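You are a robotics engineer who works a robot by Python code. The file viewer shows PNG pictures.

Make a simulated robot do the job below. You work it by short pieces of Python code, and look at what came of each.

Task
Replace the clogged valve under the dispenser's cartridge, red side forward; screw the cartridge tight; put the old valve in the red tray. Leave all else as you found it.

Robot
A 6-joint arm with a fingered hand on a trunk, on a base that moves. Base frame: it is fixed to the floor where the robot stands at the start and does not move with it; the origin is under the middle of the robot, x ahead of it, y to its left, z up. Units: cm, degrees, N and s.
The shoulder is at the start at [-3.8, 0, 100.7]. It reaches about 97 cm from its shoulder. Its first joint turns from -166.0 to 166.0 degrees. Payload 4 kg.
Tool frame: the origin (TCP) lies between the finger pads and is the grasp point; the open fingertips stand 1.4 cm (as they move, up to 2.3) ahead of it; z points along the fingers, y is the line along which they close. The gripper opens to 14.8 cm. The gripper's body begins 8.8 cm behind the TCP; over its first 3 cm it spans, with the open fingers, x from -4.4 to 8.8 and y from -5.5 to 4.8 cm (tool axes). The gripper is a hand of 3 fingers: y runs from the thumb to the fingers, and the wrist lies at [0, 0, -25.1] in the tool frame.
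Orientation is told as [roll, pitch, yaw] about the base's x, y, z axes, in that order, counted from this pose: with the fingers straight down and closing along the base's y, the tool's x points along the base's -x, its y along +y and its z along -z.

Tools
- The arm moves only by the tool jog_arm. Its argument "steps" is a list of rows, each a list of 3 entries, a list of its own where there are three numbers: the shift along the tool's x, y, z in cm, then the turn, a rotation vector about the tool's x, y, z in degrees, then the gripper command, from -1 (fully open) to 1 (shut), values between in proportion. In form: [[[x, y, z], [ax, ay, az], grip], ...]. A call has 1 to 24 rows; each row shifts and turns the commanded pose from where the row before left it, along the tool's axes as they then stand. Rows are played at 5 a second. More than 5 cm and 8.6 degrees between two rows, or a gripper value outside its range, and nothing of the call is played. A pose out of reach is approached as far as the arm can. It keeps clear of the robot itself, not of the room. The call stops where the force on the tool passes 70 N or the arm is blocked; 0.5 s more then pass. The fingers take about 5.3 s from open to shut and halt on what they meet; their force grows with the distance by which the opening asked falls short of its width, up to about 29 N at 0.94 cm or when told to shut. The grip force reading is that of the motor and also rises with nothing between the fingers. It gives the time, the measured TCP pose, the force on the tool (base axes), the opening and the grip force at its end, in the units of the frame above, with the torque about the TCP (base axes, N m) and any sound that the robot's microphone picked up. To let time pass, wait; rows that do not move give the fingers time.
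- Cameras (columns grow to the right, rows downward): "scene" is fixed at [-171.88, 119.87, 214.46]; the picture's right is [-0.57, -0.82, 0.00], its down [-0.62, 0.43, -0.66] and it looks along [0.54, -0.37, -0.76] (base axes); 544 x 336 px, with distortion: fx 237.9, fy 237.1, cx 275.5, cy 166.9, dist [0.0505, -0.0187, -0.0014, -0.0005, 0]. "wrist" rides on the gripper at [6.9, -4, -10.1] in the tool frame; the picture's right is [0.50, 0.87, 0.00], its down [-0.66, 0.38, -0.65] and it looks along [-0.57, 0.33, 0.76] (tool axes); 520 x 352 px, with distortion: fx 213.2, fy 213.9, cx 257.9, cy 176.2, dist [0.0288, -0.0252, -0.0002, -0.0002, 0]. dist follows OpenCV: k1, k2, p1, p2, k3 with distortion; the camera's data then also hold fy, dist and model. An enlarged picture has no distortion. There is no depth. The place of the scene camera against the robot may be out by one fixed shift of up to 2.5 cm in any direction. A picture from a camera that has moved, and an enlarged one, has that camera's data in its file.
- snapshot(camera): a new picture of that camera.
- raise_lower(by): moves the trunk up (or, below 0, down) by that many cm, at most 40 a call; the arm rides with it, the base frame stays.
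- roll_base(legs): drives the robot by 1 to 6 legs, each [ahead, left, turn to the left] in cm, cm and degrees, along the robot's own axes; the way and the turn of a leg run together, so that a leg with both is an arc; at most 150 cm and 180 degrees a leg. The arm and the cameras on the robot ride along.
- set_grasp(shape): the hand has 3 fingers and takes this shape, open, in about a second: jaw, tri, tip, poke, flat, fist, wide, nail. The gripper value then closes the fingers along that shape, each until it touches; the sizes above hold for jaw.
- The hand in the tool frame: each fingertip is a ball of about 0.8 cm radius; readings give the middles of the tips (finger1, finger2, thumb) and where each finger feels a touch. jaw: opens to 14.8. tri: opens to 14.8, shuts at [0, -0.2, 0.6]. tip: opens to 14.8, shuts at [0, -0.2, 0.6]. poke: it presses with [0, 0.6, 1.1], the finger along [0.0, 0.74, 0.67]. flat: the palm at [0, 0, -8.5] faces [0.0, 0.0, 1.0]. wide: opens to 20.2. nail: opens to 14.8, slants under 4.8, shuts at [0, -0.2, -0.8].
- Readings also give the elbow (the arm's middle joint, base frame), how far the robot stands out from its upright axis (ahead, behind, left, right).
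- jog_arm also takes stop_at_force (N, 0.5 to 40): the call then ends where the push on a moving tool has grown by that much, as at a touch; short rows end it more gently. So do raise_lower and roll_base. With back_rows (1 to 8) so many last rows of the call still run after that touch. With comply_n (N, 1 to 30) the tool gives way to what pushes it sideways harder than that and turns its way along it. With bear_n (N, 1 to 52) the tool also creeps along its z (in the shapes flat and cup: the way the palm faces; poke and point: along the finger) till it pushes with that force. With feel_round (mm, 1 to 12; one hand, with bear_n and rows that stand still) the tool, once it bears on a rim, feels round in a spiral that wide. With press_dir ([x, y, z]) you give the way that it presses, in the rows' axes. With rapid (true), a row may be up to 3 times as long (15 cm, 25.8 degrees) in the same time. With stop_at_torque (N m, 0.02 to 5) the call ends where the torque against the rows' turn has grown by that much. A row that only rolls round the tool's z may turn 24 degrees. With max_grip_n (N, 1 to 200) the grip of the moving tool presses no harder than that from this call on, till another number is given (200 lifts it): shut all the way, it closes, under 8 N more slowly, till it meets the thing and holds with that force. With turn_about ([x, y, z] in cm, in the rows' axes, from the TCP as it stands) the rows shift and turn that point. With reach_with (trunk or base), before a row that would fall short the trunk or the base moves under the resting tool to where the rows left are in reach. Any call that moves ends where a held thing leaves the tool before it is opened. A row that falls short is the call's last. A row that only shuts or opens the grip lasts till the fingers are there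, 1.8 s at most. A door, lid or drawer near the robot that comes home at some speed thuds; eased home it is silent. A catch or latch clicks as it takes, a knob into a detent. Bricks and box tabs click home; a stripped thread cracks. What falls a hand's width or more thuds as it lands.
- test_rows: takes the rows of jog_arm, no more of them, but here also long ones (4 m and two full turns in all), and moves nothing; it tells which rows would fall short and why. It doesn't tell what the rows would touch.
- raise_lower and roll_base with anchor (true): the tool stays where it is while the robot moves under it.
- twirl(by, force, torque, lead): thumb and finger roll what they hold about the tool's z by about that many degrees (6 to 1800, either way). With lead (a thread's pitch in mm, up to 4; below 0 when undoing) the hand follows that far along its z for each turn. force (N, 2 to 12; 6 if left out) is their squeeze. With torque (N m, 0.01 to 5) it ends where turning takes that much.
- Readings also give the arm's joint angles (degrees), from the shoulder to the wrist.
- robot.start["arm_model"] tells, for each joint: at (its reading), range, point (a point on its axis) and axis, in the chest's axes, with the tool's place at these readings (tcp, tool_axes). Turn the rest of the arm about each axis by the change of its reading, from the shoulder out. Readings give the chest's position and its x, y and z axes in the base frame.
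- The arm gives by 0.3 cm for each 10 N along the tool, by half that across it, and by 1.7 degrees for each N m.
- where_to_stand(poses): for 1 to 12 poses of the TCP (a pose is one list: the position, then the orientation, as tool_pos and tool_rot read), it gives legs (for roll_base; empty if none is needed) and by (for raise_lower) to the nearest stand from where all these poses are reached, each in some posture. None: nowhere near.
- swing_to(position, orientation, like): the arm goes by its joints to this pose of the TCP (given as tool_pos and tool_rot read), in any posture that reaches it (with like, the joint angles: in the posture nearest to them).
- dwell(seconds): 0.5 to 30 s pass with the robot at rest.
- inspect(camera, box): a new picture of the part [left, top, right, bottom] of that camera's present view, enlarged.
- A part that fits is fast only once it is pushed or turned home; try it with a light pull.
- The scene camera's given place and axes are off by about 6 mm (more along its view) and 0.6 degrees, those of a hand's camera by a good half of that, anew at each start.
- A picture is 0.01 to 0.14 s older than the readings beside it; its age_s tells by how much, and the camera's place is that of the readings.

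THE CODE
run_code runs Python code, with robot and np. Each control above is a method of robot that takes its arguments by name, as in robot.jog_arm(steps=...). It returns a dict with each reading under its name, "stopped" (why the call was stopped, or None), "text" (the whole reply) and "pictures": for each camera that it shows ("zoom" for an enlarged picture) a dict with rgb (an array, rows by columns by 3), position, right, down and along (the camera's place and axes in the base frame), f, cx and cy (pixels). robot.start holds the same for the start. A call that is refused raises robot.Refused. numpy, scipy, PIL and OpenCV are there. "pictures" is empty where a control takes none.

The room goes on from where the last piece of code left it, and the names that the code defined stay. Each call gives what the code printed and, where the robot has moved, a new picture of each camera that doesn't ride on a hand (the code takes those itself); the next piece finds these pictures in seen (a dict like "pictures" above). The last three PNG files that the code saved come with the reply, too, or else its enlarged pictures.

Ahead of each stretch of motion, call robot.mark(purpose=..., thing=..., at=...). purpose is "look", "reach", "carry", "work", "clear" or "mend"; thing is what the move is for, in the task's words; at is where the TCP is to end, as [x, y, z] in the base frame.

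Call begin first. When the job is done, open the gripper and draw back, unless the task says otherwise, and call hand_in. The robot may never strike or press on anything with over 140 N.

Request:
begin()

```text
The code runs in /workdir/runs/start0.
clock: 0.0
tool_pos: [33.77, -7.43, 116.32]
tool_rot: [0.0, 0.1, 0.0]
wrist_force: [-0.8, -0.6, -0.8]
wrist_torque: [-0.02, 0.0, -0.01]
finger_gap: 14.82
finger_force: 0.0
shape: jaw
fingertips: [[7.09, 4.11, 0.62], [-7.05, 4.14, 0.64], [-0.02, -8.17, 0.56]]
joint angles: [14.4, -11.1, 0.0, 91.2, 2.8, 89.1, -104.1]
elbow: [0.33, 0.96, 138.11]
trunk travel left (down, up): [-15.6, 16.1]
robot x, y, heading: [-0.17, 0.07, -0.1]
stands out: [42.0, 31.5, 36.4, 26.0]
chest position: [-6.66, 0.07, 101.25]
chest axes: [[0.981, 0.0, -0.1939], [0.0, 1.0, 0.0], [0.1939, 0.0, 0.981]]
at 0 s; pictures: scene
```

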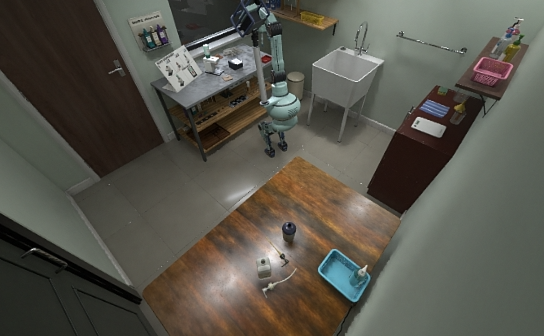

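```python
from PIL import Image
print({k:v for k,v in robot.start.items() if k not in('pictures','text')})
def save(p,name,sc=1):
    im=Image.fromarray(np.asarray(p['rgb']).astype('uint8'))
    if sc!=1: im=im.resize((int(im.width*sc),int(im.height*sc)),Image.LANCZOS)
    im.save(name)
r=robot.inspect(camera='scene',box=[150,20,290,110]); save(r['pictures']['zoom'],'a.png',2)
print({k:v for k,v in r['pictures']['zoom'].items() if k!='rgb'}, r['pictures']['zoom']['rgb'].shape)
r=robot.snapshot(camera='wrist'); w0=r['pictures']['wrist']; save(w0,'b.png',2)
print({k:v for k,v in w0.items() if k!='rgb'})
```

```text
{'stopped': None, 'clock': 0.0, 'tool_pos': [33.77, -7.43, 116.32], 'tool_rot': [0.0, 0.1, 0.0], 'wrist_force': [-0.8, -0.6, -0.8], 'wrist_torque': [-0.02, 0.0, -0.01], 'finger_gap': 14.82, 'finger_force': 0.0, 'shape': 'jaw', 'fingertips': [[7.09, 4.11, 0.62], [-7.05, 4.14, 0.64], [-0.02, -8.17, 0.56]], 'joint angles': [14.4, -11.1, 0.0, 91.2, 2.8, 89.1, -104.1], 'elbow': [0.33, 0.96, 138.11], 'trunk travel left (down, up)': [-15.6, 16.1], 'robot x, y, heading': [-0.17, 0.07, -0.1], 'stands out': [42.0, 31.5, 36.4, 26.0], 'chest position': [-6.66, 0.07, 101.25], 'chest axes': [[0.981, 0.0, -0.1939], [0.0, 1.0, 0.0], [0.1939, 0.0, 0.981]], 'arm_model': {'at': [14.36, -11.15, 0.0, 91.18, 2.76, 89.12, -104.13], 'range': [[-164.0, 164.0], [-84.0, 118.0], [0.0, 0.0], [2.0, 147.0], [-164.0, 164.0], [-115.0, 115.0], [-172.0, 172.0]], 'point': [[3.0, 0.0, -16.75], [3.0, 0.0, 0.0], [0.9, 0.54, 11.02], [-0.4, 0.87, 37.47], [9.52, -1.67, 43.13], [31.94, -7.41, 47.19], [33.3, -7.41, 40.32]], 'axis': [[0.0, 0.0, -1.0], [0.2479, 0.9688, 0.0], [0.0, 0.0, 0.0], [0.2479, 0.9688, 0.0], [0.9542, -0.2442, 0.173], [0.2396, 0.9697, 0.0474], [0.194, 0.0, -0.981]], 'slides': [False,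 False, False, False, False, False, False], 'tcp': [36.8, -7.41, 22.6], 'tool_axes': [[-0.981, 0.0001, -0.194], [0.0001, 1.0, 0.0], [0.194, 0.0, -0.981]]}}
{'position': array([-171.88,  119.87,  214.46]), 'right': array([-0.5666, -0.824 ,  0.    ]), 'down': array([-0.6222,  0.4278, -0.6556]), 'along': array([ 0.5403, -0.3715, -0.7551]), 'f': 893.5, 'cx': 476.8, 'cy': 543.3, 'age_s': 0.074} (333, 544, 3)
{'position': array([ 26.79, -11.49, 126.3 ]), 'right': array([-5.010e-01,  8.655e-01, -1.000e-04]), 'down': array([0.6549, 0.3792, 0.6536]), 'along': array([ 0.5657,  0.3274, -0.7568]), 'f': 213.2, 'cx': 257.9, 'cy': 176.2, 'fy': 213.9, 'dist': array([ 0.0288, -0.0252, -0.0002, -0.0002,  0.    ]), 'model': 'radial', 'age_s': 0.052}
at 0 s; pictures: a.png, b.png
```

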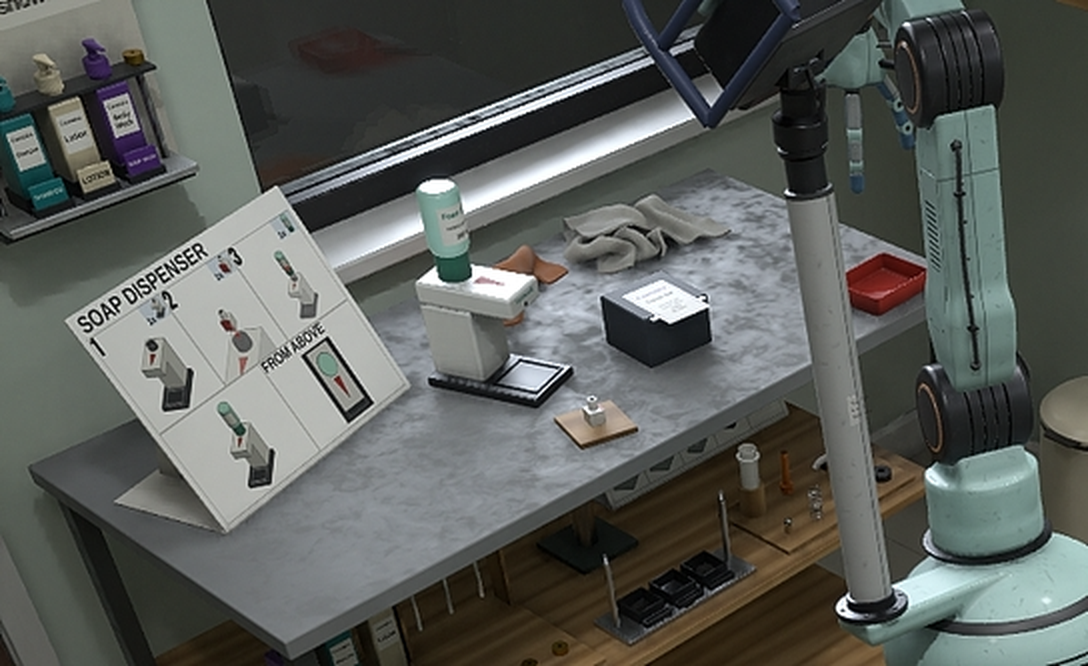

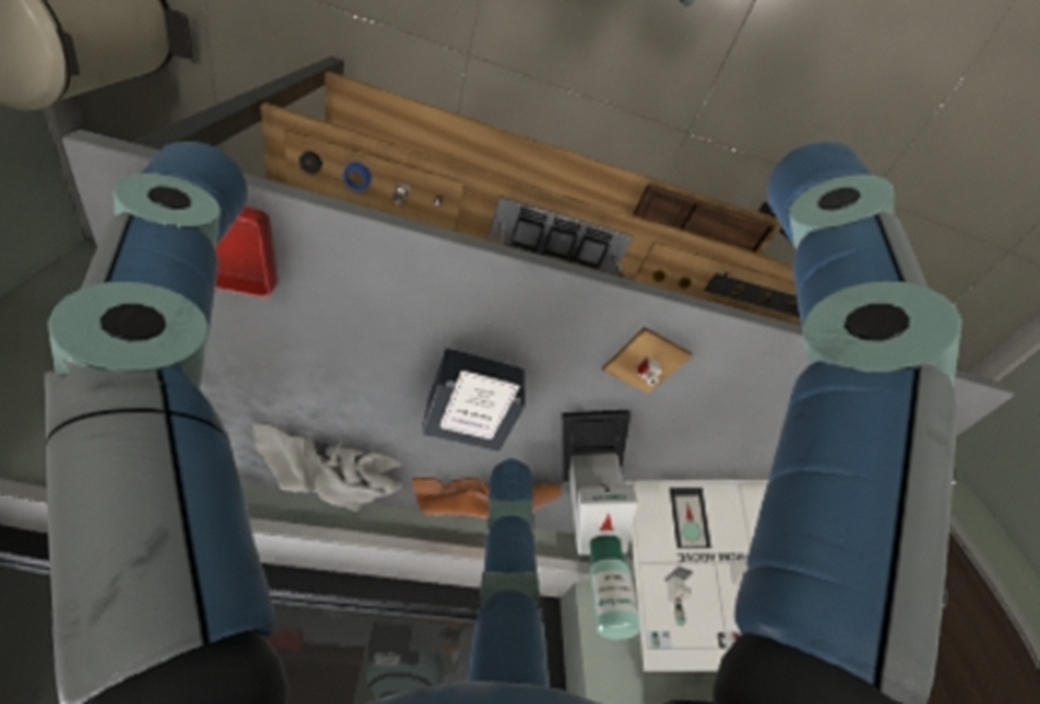

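```python
def insp(cam,box,name,sc=2,rot=False):
    r=robot.inspect(camera=cam,box=box); p=r['pictures']['zoom']
    im=Image.fromarray(np.asarray(p['rgb']).astype('uint8'))
    im=im.resize((int(im.width*sc),int(im.height*sc)),Image.LANCZOS)
    if rot: im=im.rotate(180)
    im.save(name)
    print(name,p['rgb'].shape,{k:v for k,v in p.items() if k in('f','cx','cy')})
    return p
z1=insp('scene',[154,42,208,92],'a.png',3)
z2=insp('scene',[198,38,248,86],'b.png',3)
z3=insp('wrist',[270,150,390,340],'c.png',3,True)
```

```text
a.png (333, 544, 3) {'f': 1604.0, 'cx': 898.2, 'cy': 830.3}
b.png (333, 544, 3) {'f': 1681.2, 'cx': 638.1, 'cy': 899.3}
c.png (353, 520, 3) {'f': 398.7, 'cx': 125.6, 'cy': 48.7}
at 0 s; pictures: a.png, b.png, c.png
```

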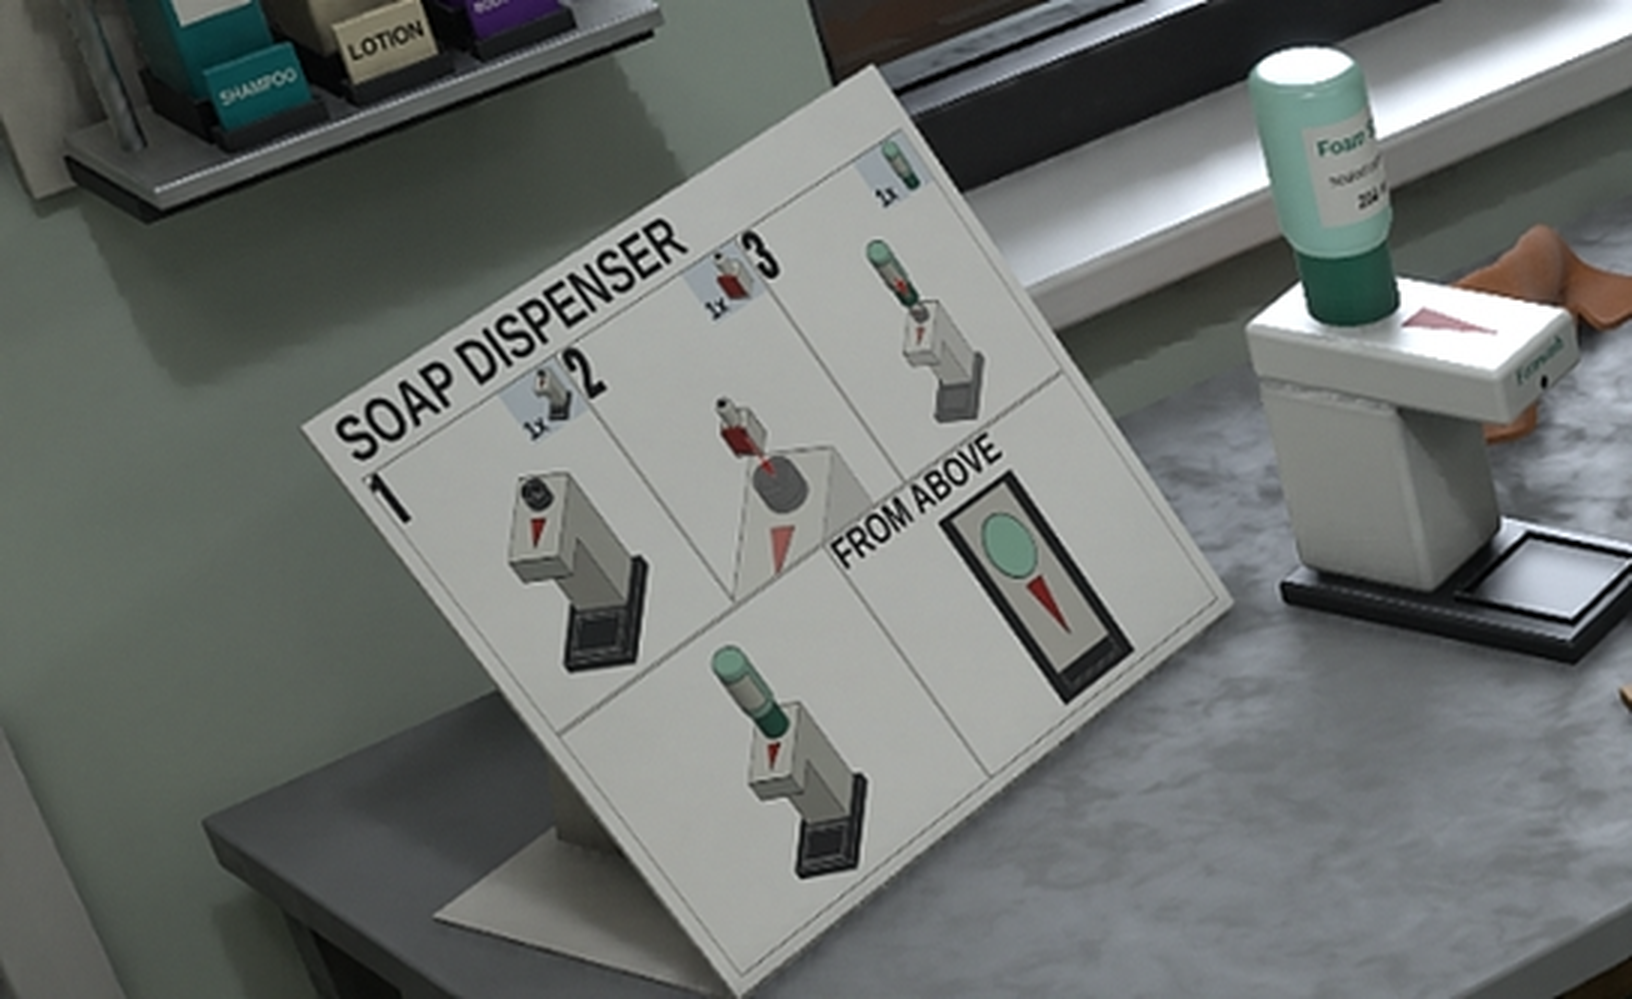

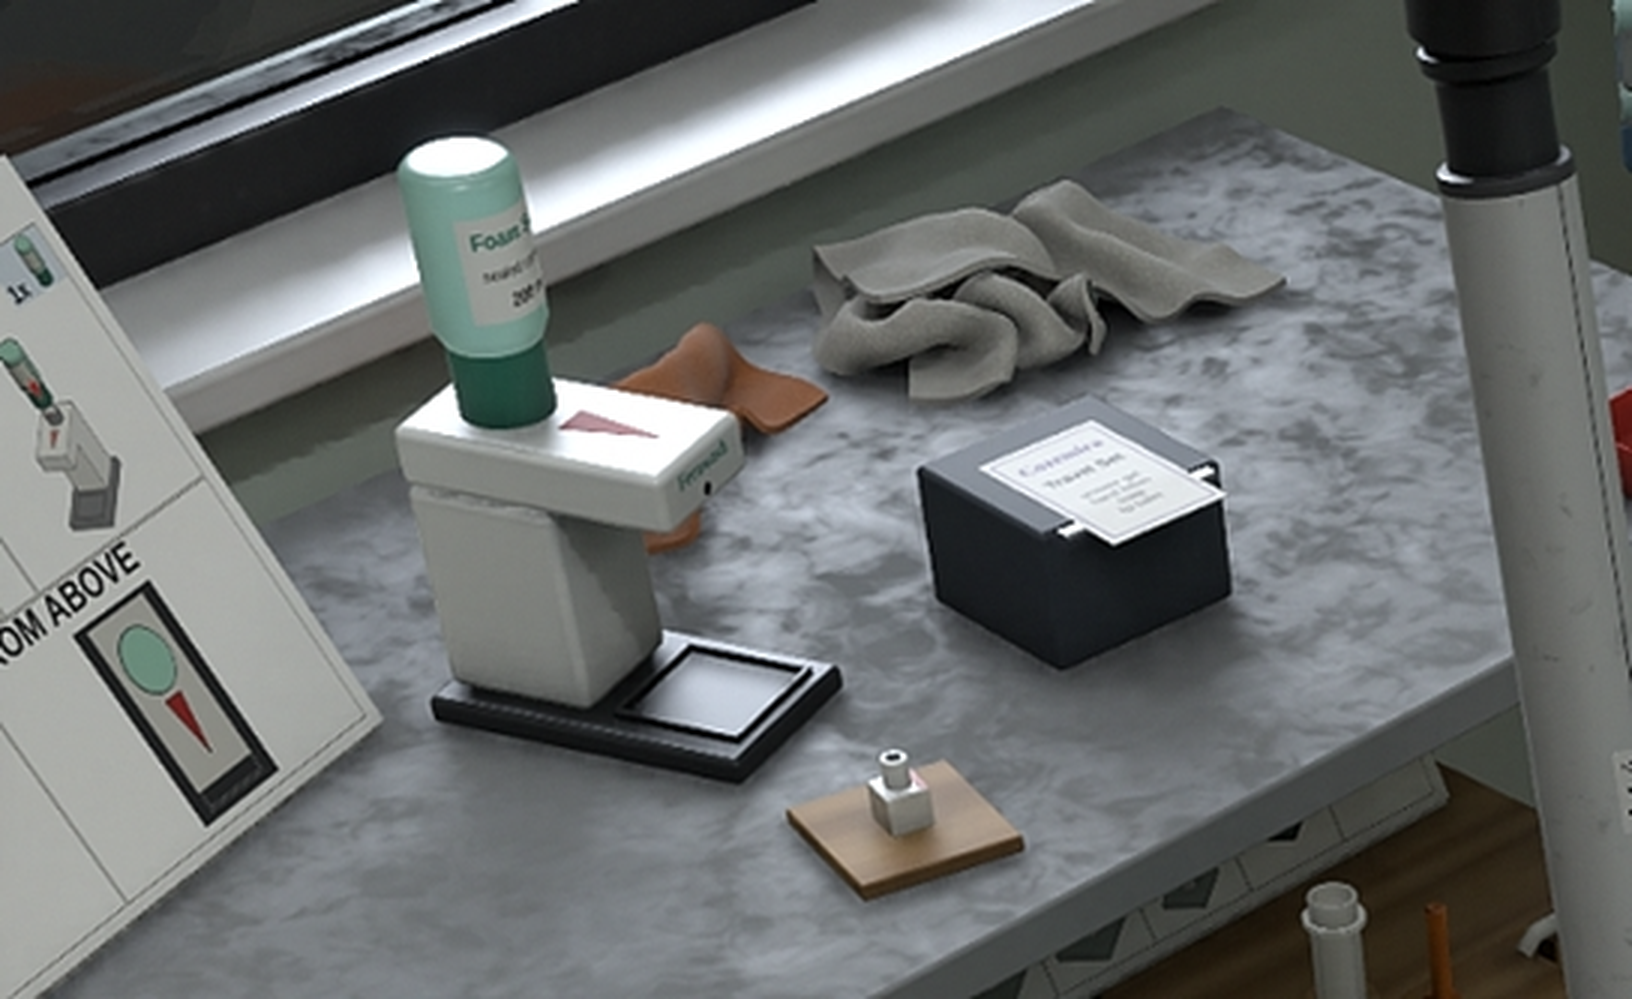

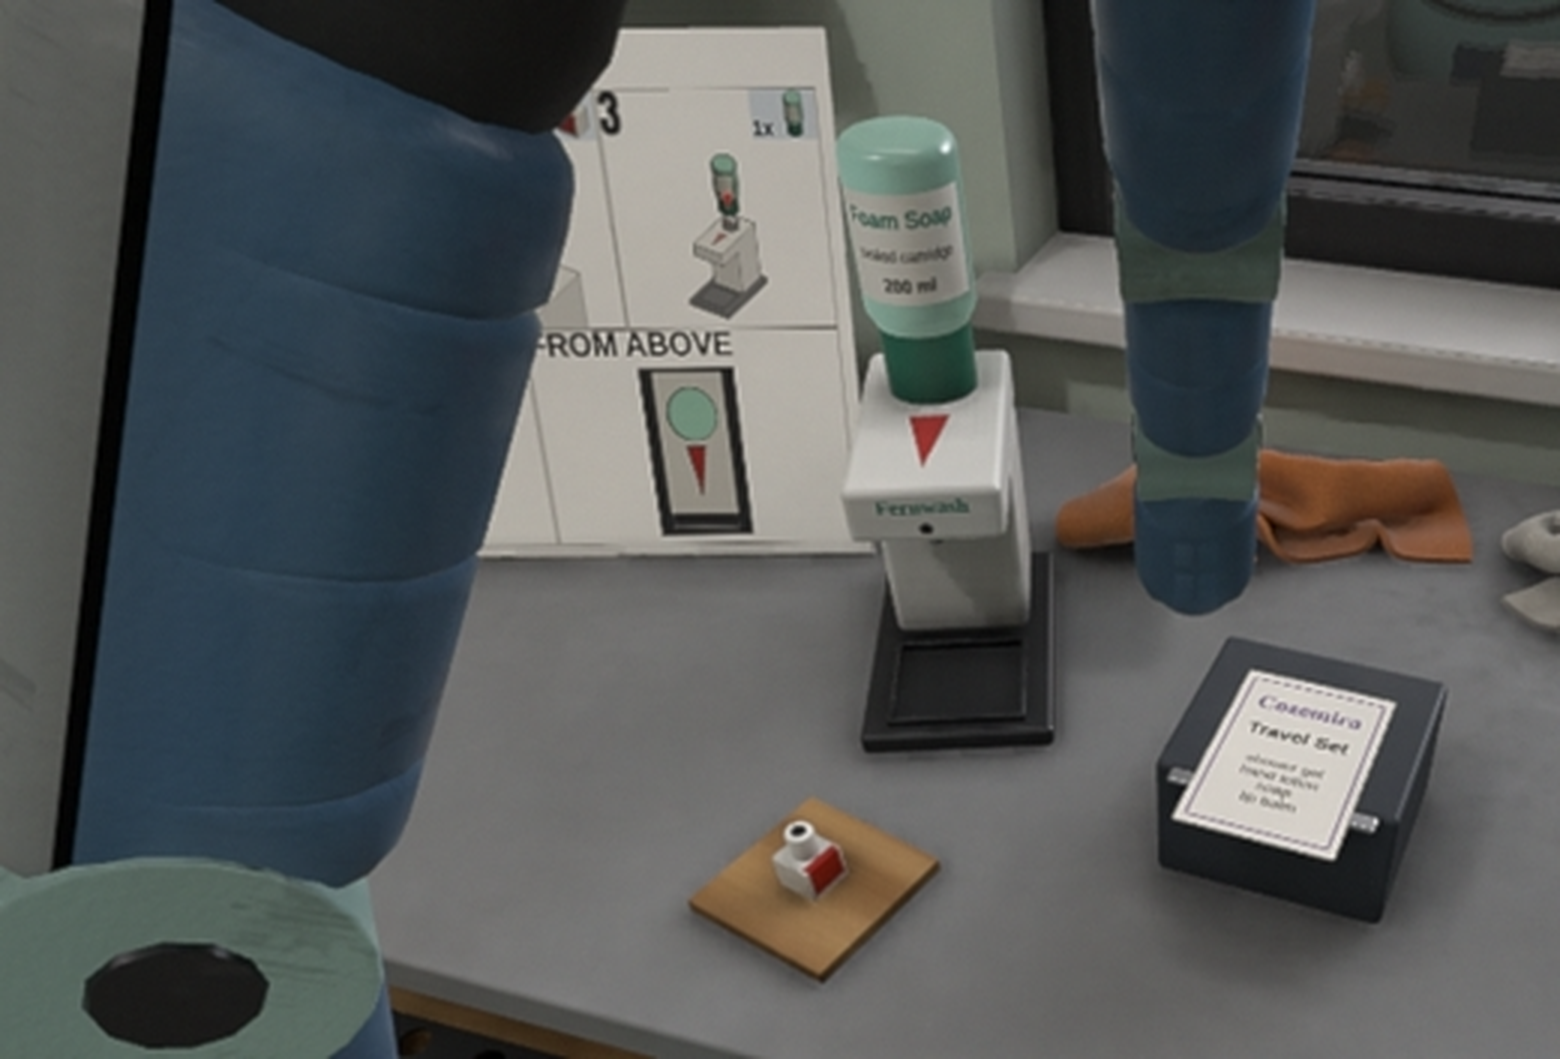

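```python
z4=insp('wrist',[300,165,350,205],'a.png',3,False)
z5=insp('wrist',[272,235,342,325],'b.png',3,False)
z6=insp('scene',[166,50,192,74],'c.png',3)
```

```text
a.png (353, 520, 3) {'f': 1889.2, 'cx': -332.8, 'cy': 98.5}
b.png (353, 520, 3) {'f': 847.8, 'cx': 65.5, 'cy': -232.3}
c.png (333, 544, 3) {'f': 3339.4, 'cx': 1603.1, 'cy': 1617.3}
at 0 s; pictures: a.png, b.png, c.png
```

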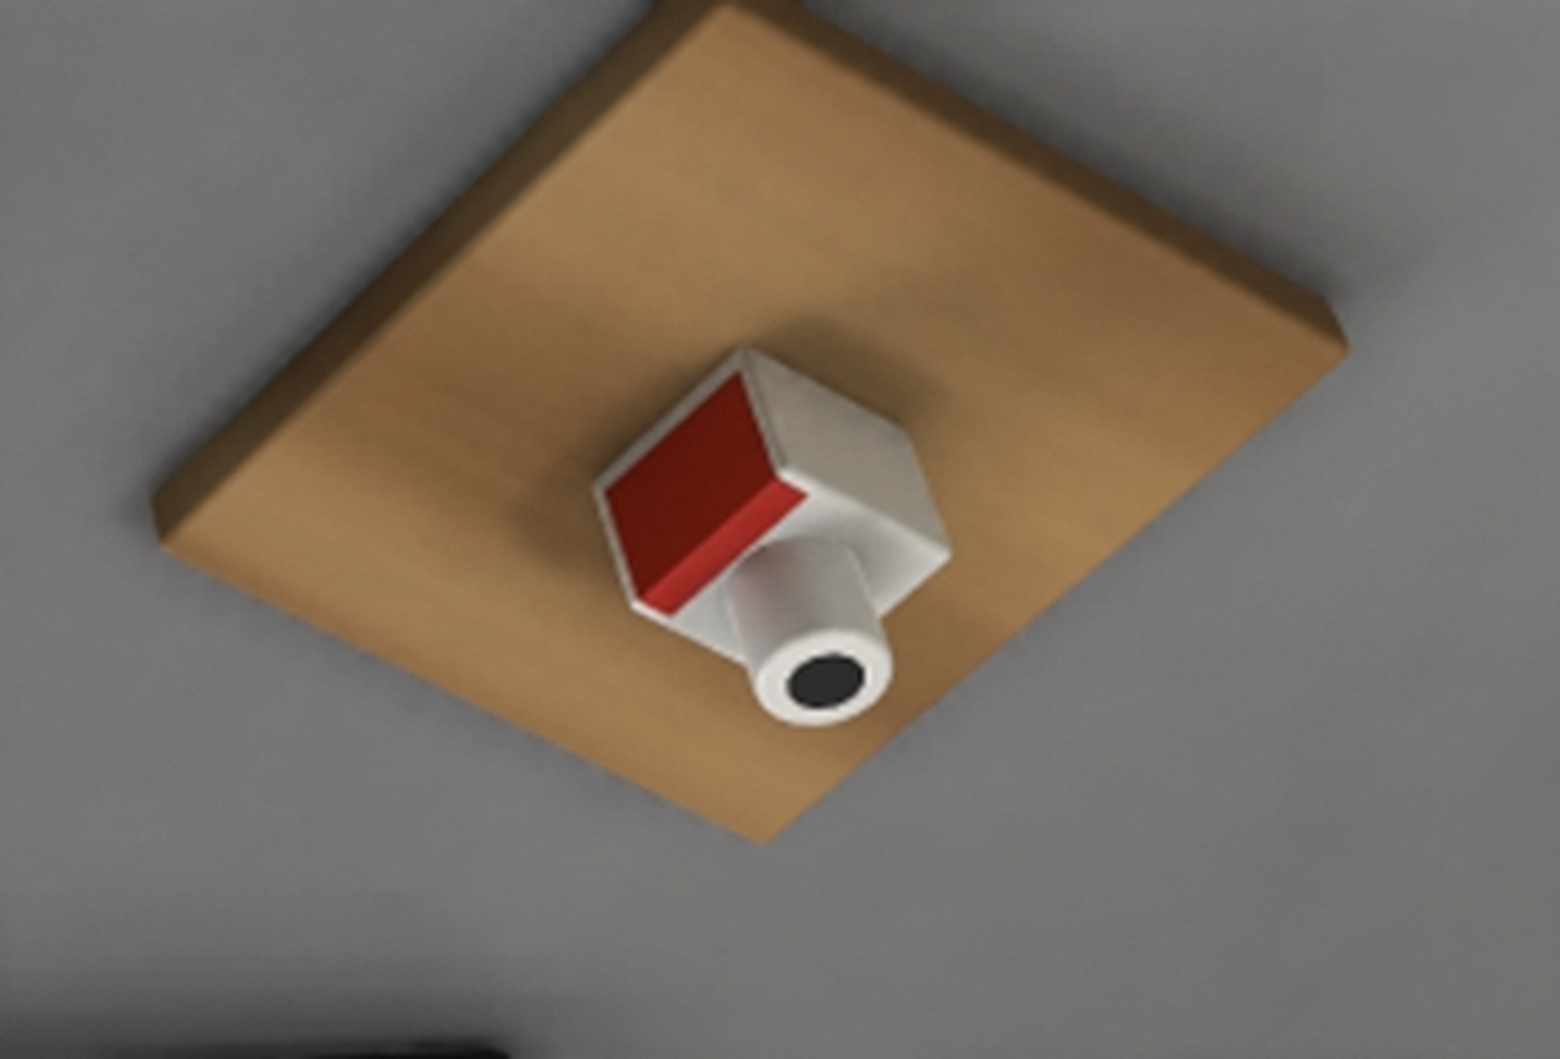

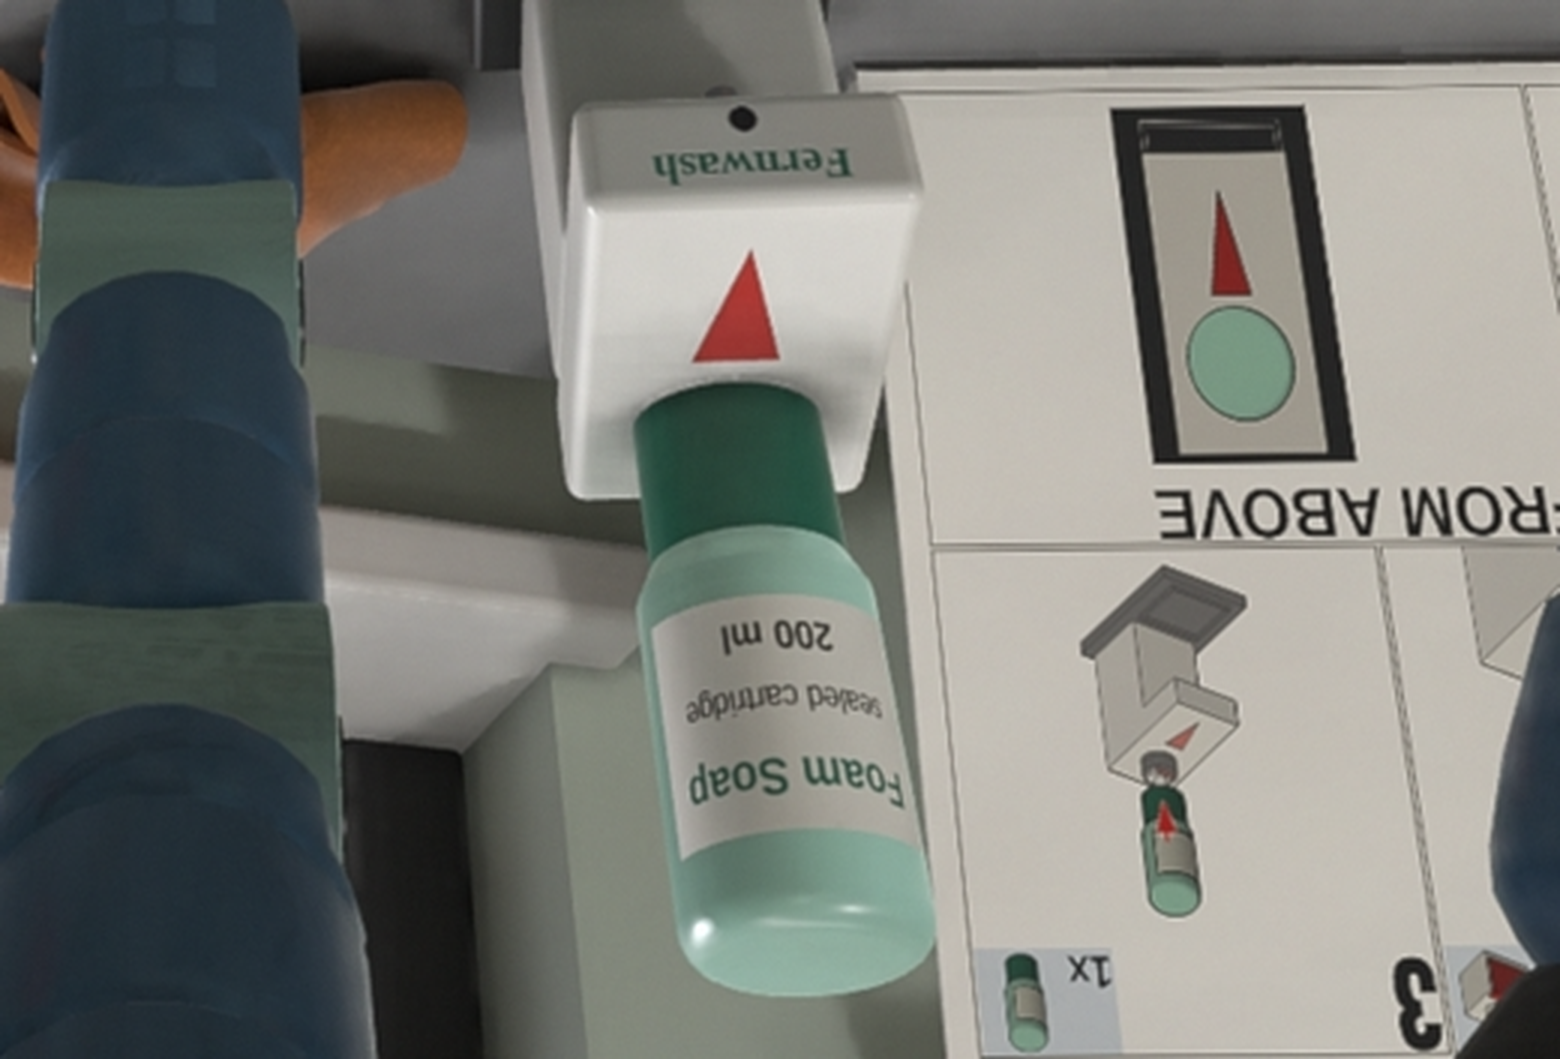

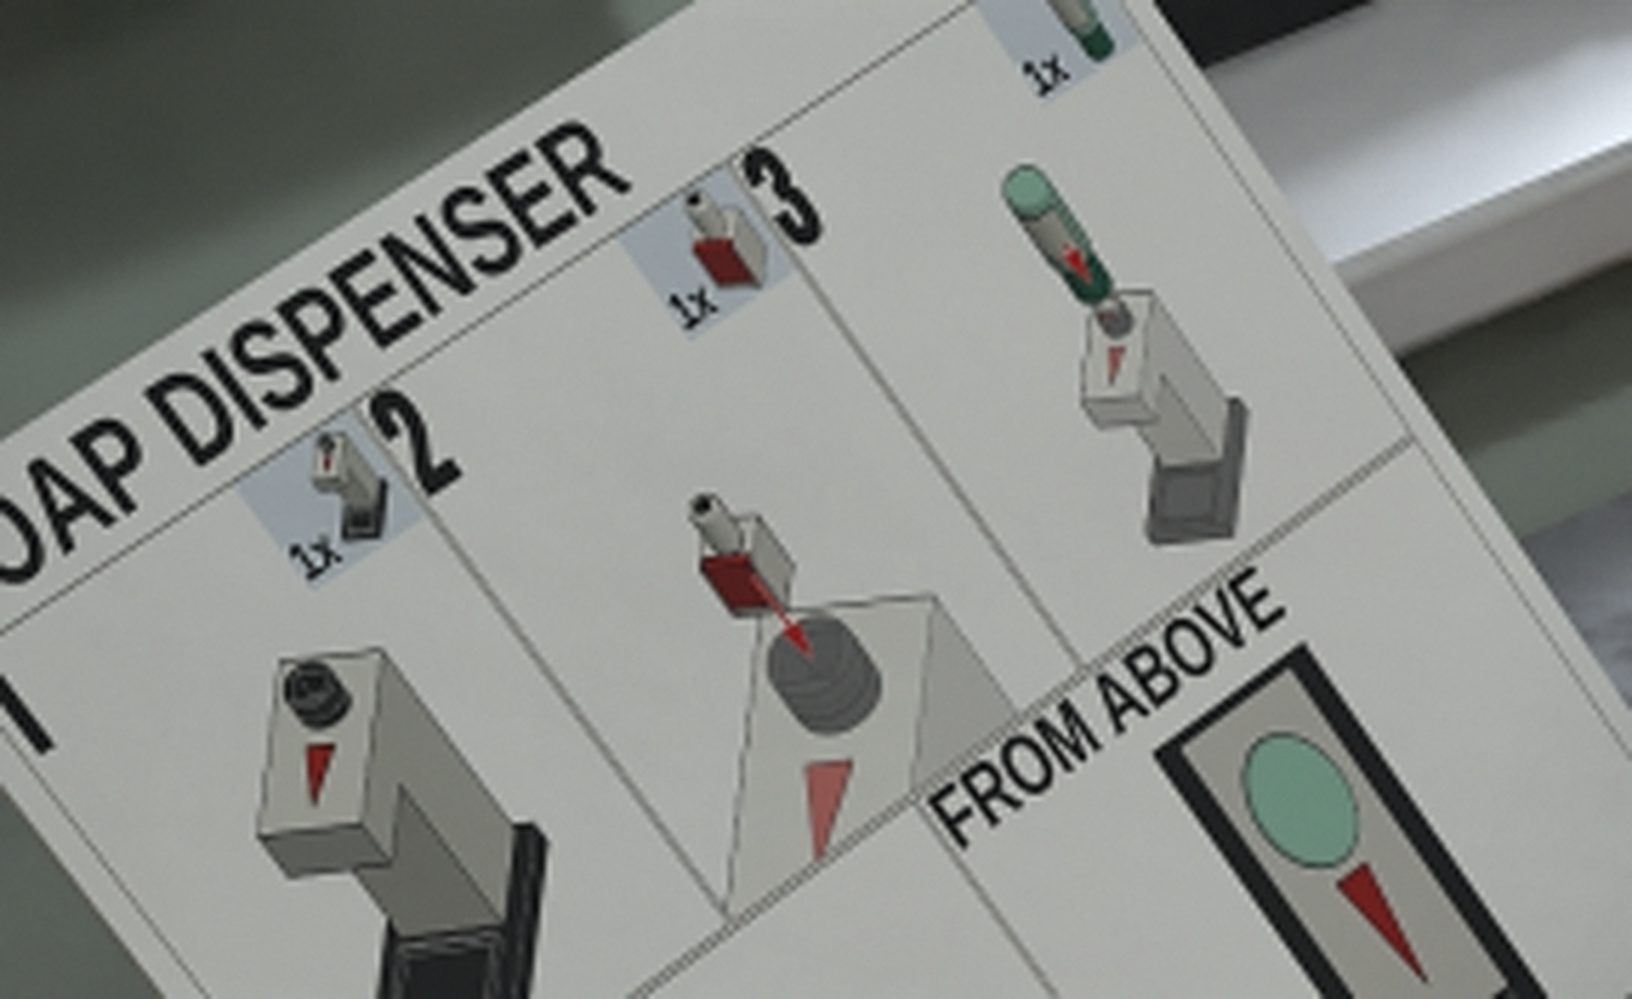

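```python
import cv2
from scipy.spatial.transform import Rotation as Rot
np.set_printoptions(precision=2,suppress=True)
def ray(p,u,v,sc=1):
    u=(u+.5)/sc-.5; v=(v+.5)/sc-.5
    if 'dist' in p:
        K=np.array([[p['f'],0,p['cx']],[0,p['fy'],p['cy']],[0,0,1.]])
        x,y=cv2.undistortPoints(np.array([[[u,v]]],float),K,np.array(p['dist']))[0,0]
    else: x=(u-p['cx'])/p['f']; y=(v-p['cy'])/p['f']
    d=np.array(p['along'])+x*np.array(p['right'])+y*np.array(p['down'])
    return np.array(p['position'],float),d/np.linalg.norm(d)
def tri(*rs):
    A=sum(np.eye(3)-np.outer(d,d) for o,d in rs); b=sum((np.eye(3)-np.outer(d,d))@o for o,d in rs)
    x=np.linalg.solve(A,b); return x,[round(float(np.linalg.norm(np.cross(x-o,d))),2) for o,d in rs]
def onz(r,z):
    o,d=r; return o+d*(z-o[2])/d[2]
def proj(p,X,sc=1):
    d=np.array(X,float)-p['position']; x=d@p['right']/(d@p['along']); y=d@p['down']/(d@p['along'])
    if 'dist' in p:
        k=p['dist']; r2=x*x+y*y; s=1+k[0]*r2+k[1]*r2*r2; x*=s;y*=s
    return (np.array([p['cx']+p['f']*x,p['cy']+p.get('fy',p['f'])*y])+.5)*sc-.5
for n,a,pb,b in [('valve top',(893,757),z4,(825,681)),('padL',(787,812),z4,(764,845)),('padF',(945,760),z4,(163,545)),('padR',(1025,838),z4,(728,5)),('padN',(865,885),z4,(1349,347)),
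  ('tip',(660,437),z5,(751,249)),('c1',(560,428),z5,(780,359)),('c2',(585,411),z5,(692,362)),('ctop',(460,157),z5,(808,950)),
  ('base1',(741,765),z3,(1559-864,1058-738)),('base2',(838,665),z3,(1559-1053,1058-730))]:
    print(n,*tri(ray(z2,*a,3),ray(pb,*b,3)))
```

```text
valve top [53.73 25.77 86.08] [1.56, 1.56]
padL [58.33 30.13 82.44] [1.51, 1.51]
padF [57.9  21.18 82.73] [1.6, 1.6]
padR [48.97 21.34 82.76] [1.42, 1.42]
padN [49.31 30.14 82.68] [1.51, 1.51]
tip [70.37 28.92 96.33] [1.67, 1.67]
c1 [74.1  32.73 96.4 ] [1.6, 1.6]
c2 [75.29 30.86 96.37] [1.55, 1.55]
ctop [ 78.    33.9  108.38] [1.63, 1.63]
base1 [63.22 30.3  82.8 ] [1.54, 1.54]
base2 [69.3  21.59 82.88] [1.74, 1.74]
at 0 s; pictures: none, as the robot has not moved
```

```python
z7=insp('scene',[190,0,330,170],'a.png',3)
z8=insp('wrist',[30,50,190,170],'b.png',2)
z9=insp('scene',[230,90,320,165],'c.png',2)
for n,uv in [('corner R',(65,135)),('edge',(500,243)),('corner L',(1012,397)),('tray1',(265,212)),('tray2',(272,293)),('box1',(424,432)),('box2',(500,449)),('box3',(524,370)),('box4',(447,349)),('board',(636,481)),('board2',(765,480)),('backedge',(400,478))]:
    print(n,onz(ray(w0,*uv,2),81.8))
```

```text
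a.png (333, 544, 3) {'f': 474.5, 'cx': 302.4, 'cy': 326.4}
b.png (353, 520, 3) {'f': 619.8, 'cx': 693.9, 'cy': 370.7}
c.png (333, 544, 3) {'f': 1059.0, 'cx': 274.1, 'cy': 341.0}
corner R [ 57.92 -43.72  81.8 ]
edge [46.86 -2.   81.8 ]
corner L [29.77 77.84 81.8 ]
tray1 [ 56.36 -25.36  81.8 ]
tray2 [ 66.67 -22.91  81.8 ]
box1 [82.38  3.23 81.8 ]
box2 [80.16 16.18 81.8 ]
box3 [62.29 10.32 81.8 ]
box4 [64.19 -0.79 81.8 ]
board [75.97 42.57 81.8 ]
board2 [63.78 62.71 81.8 ]
backedge [96.92  4.44 81.8 ]
at 0 s; pictures: a.png, b.png, c.png
```

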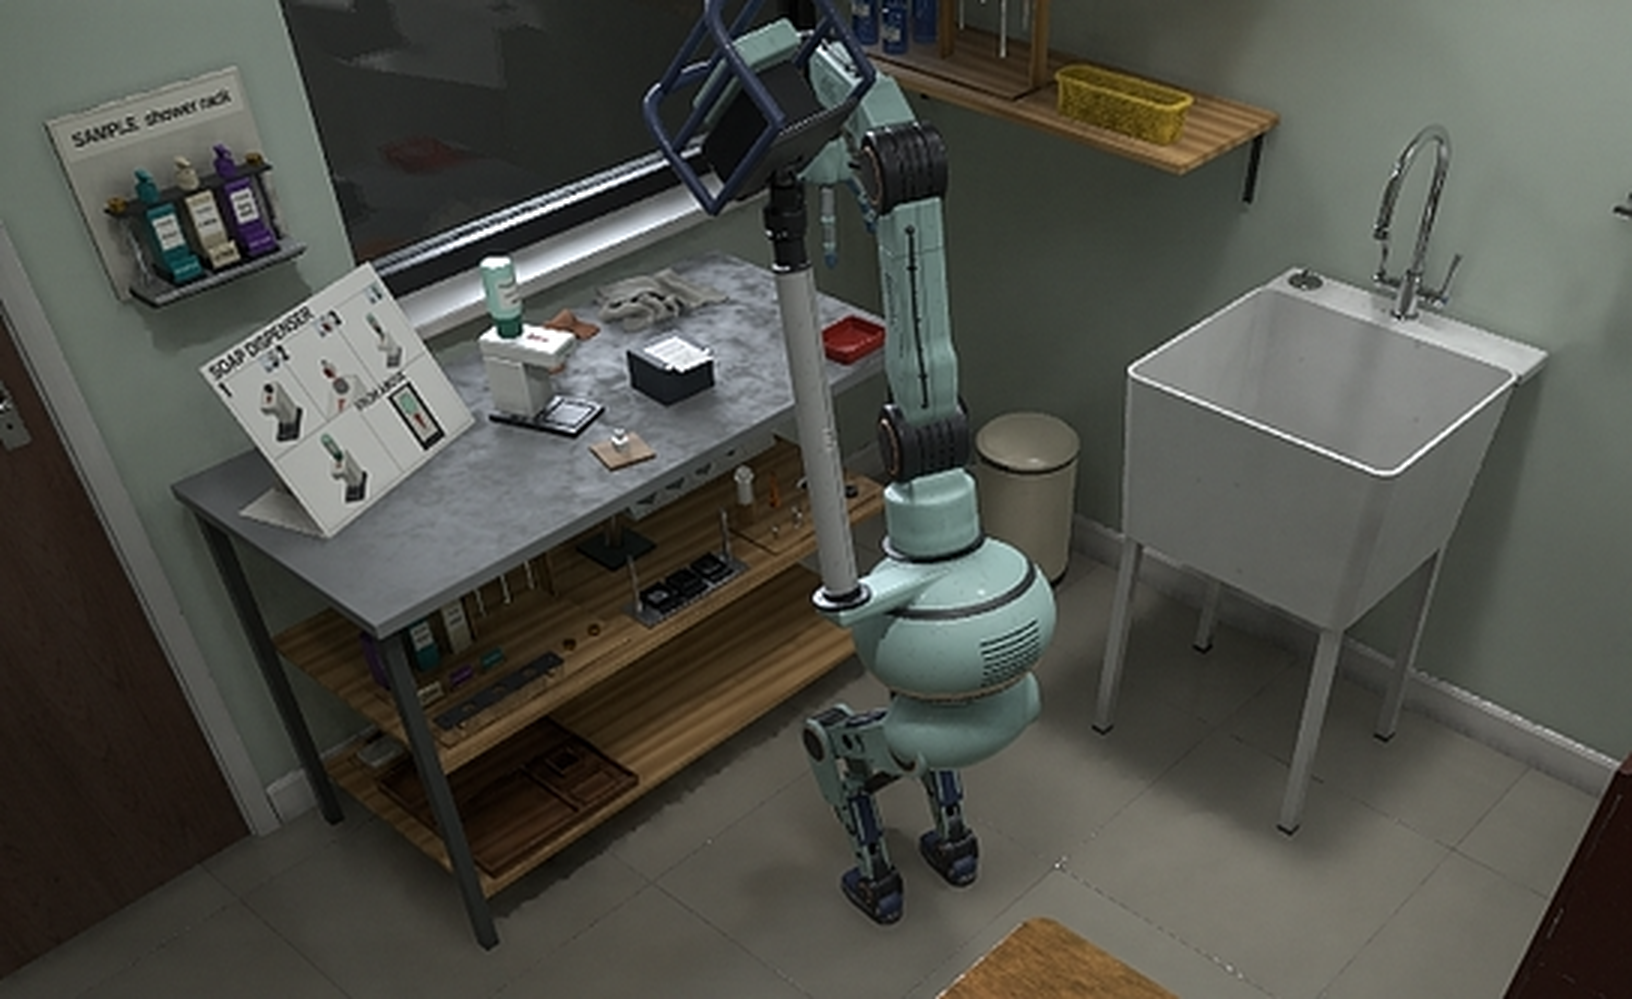

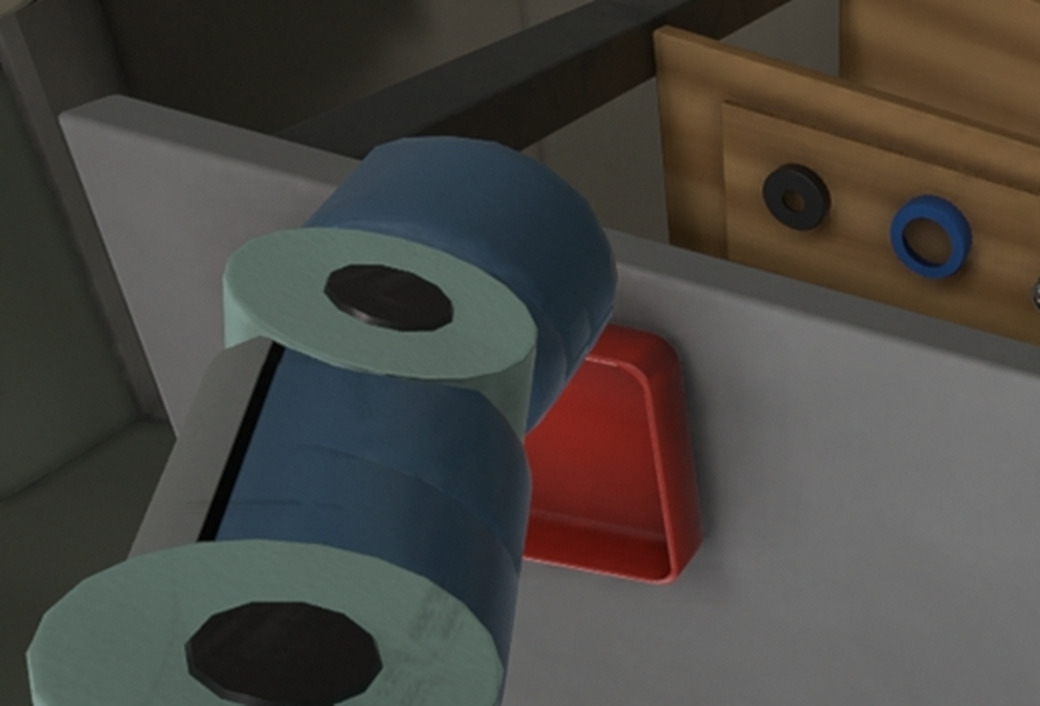

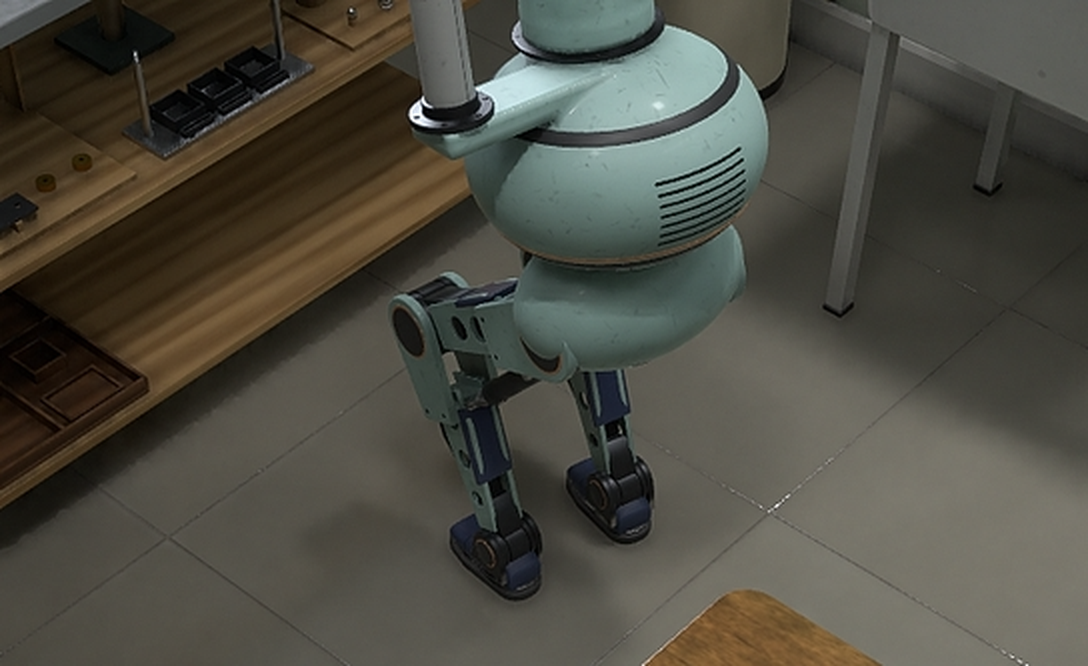

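```python
poses=[[78,34,105,0,0,0],[78,34,114,0,0,0],[78,34,99,0,0,0],[61,-29,87,0,0,0],[53.7,25.8,85,0,0,0],[55,43,90,0,0,0]]
try:
    r=robot.where_to_stand(poses=poses); print(r['text'])
except Exception as e: print(e)
z10=insp('scene',[252,46,278,68],'a.png',2)
z11=insp('wrist',[270,195,330,250],'b.png',3)
print([m for m in dir(robot) if not m.startswith('_')])
```

```text
legs: [[30.0, 15.0, 0.0]]
by: 10.0
a.png (333, 544, 3) {'f': 3692.2, 'cx': 432.6, 'cy': 1857.3}
b.png (353, 520, 3) {'f': 1376.6, 'cx': -11.3, 'cy': -120.6}
['Refused', 'start']
at 0 s; pictures: scene, a.png, b.png
```

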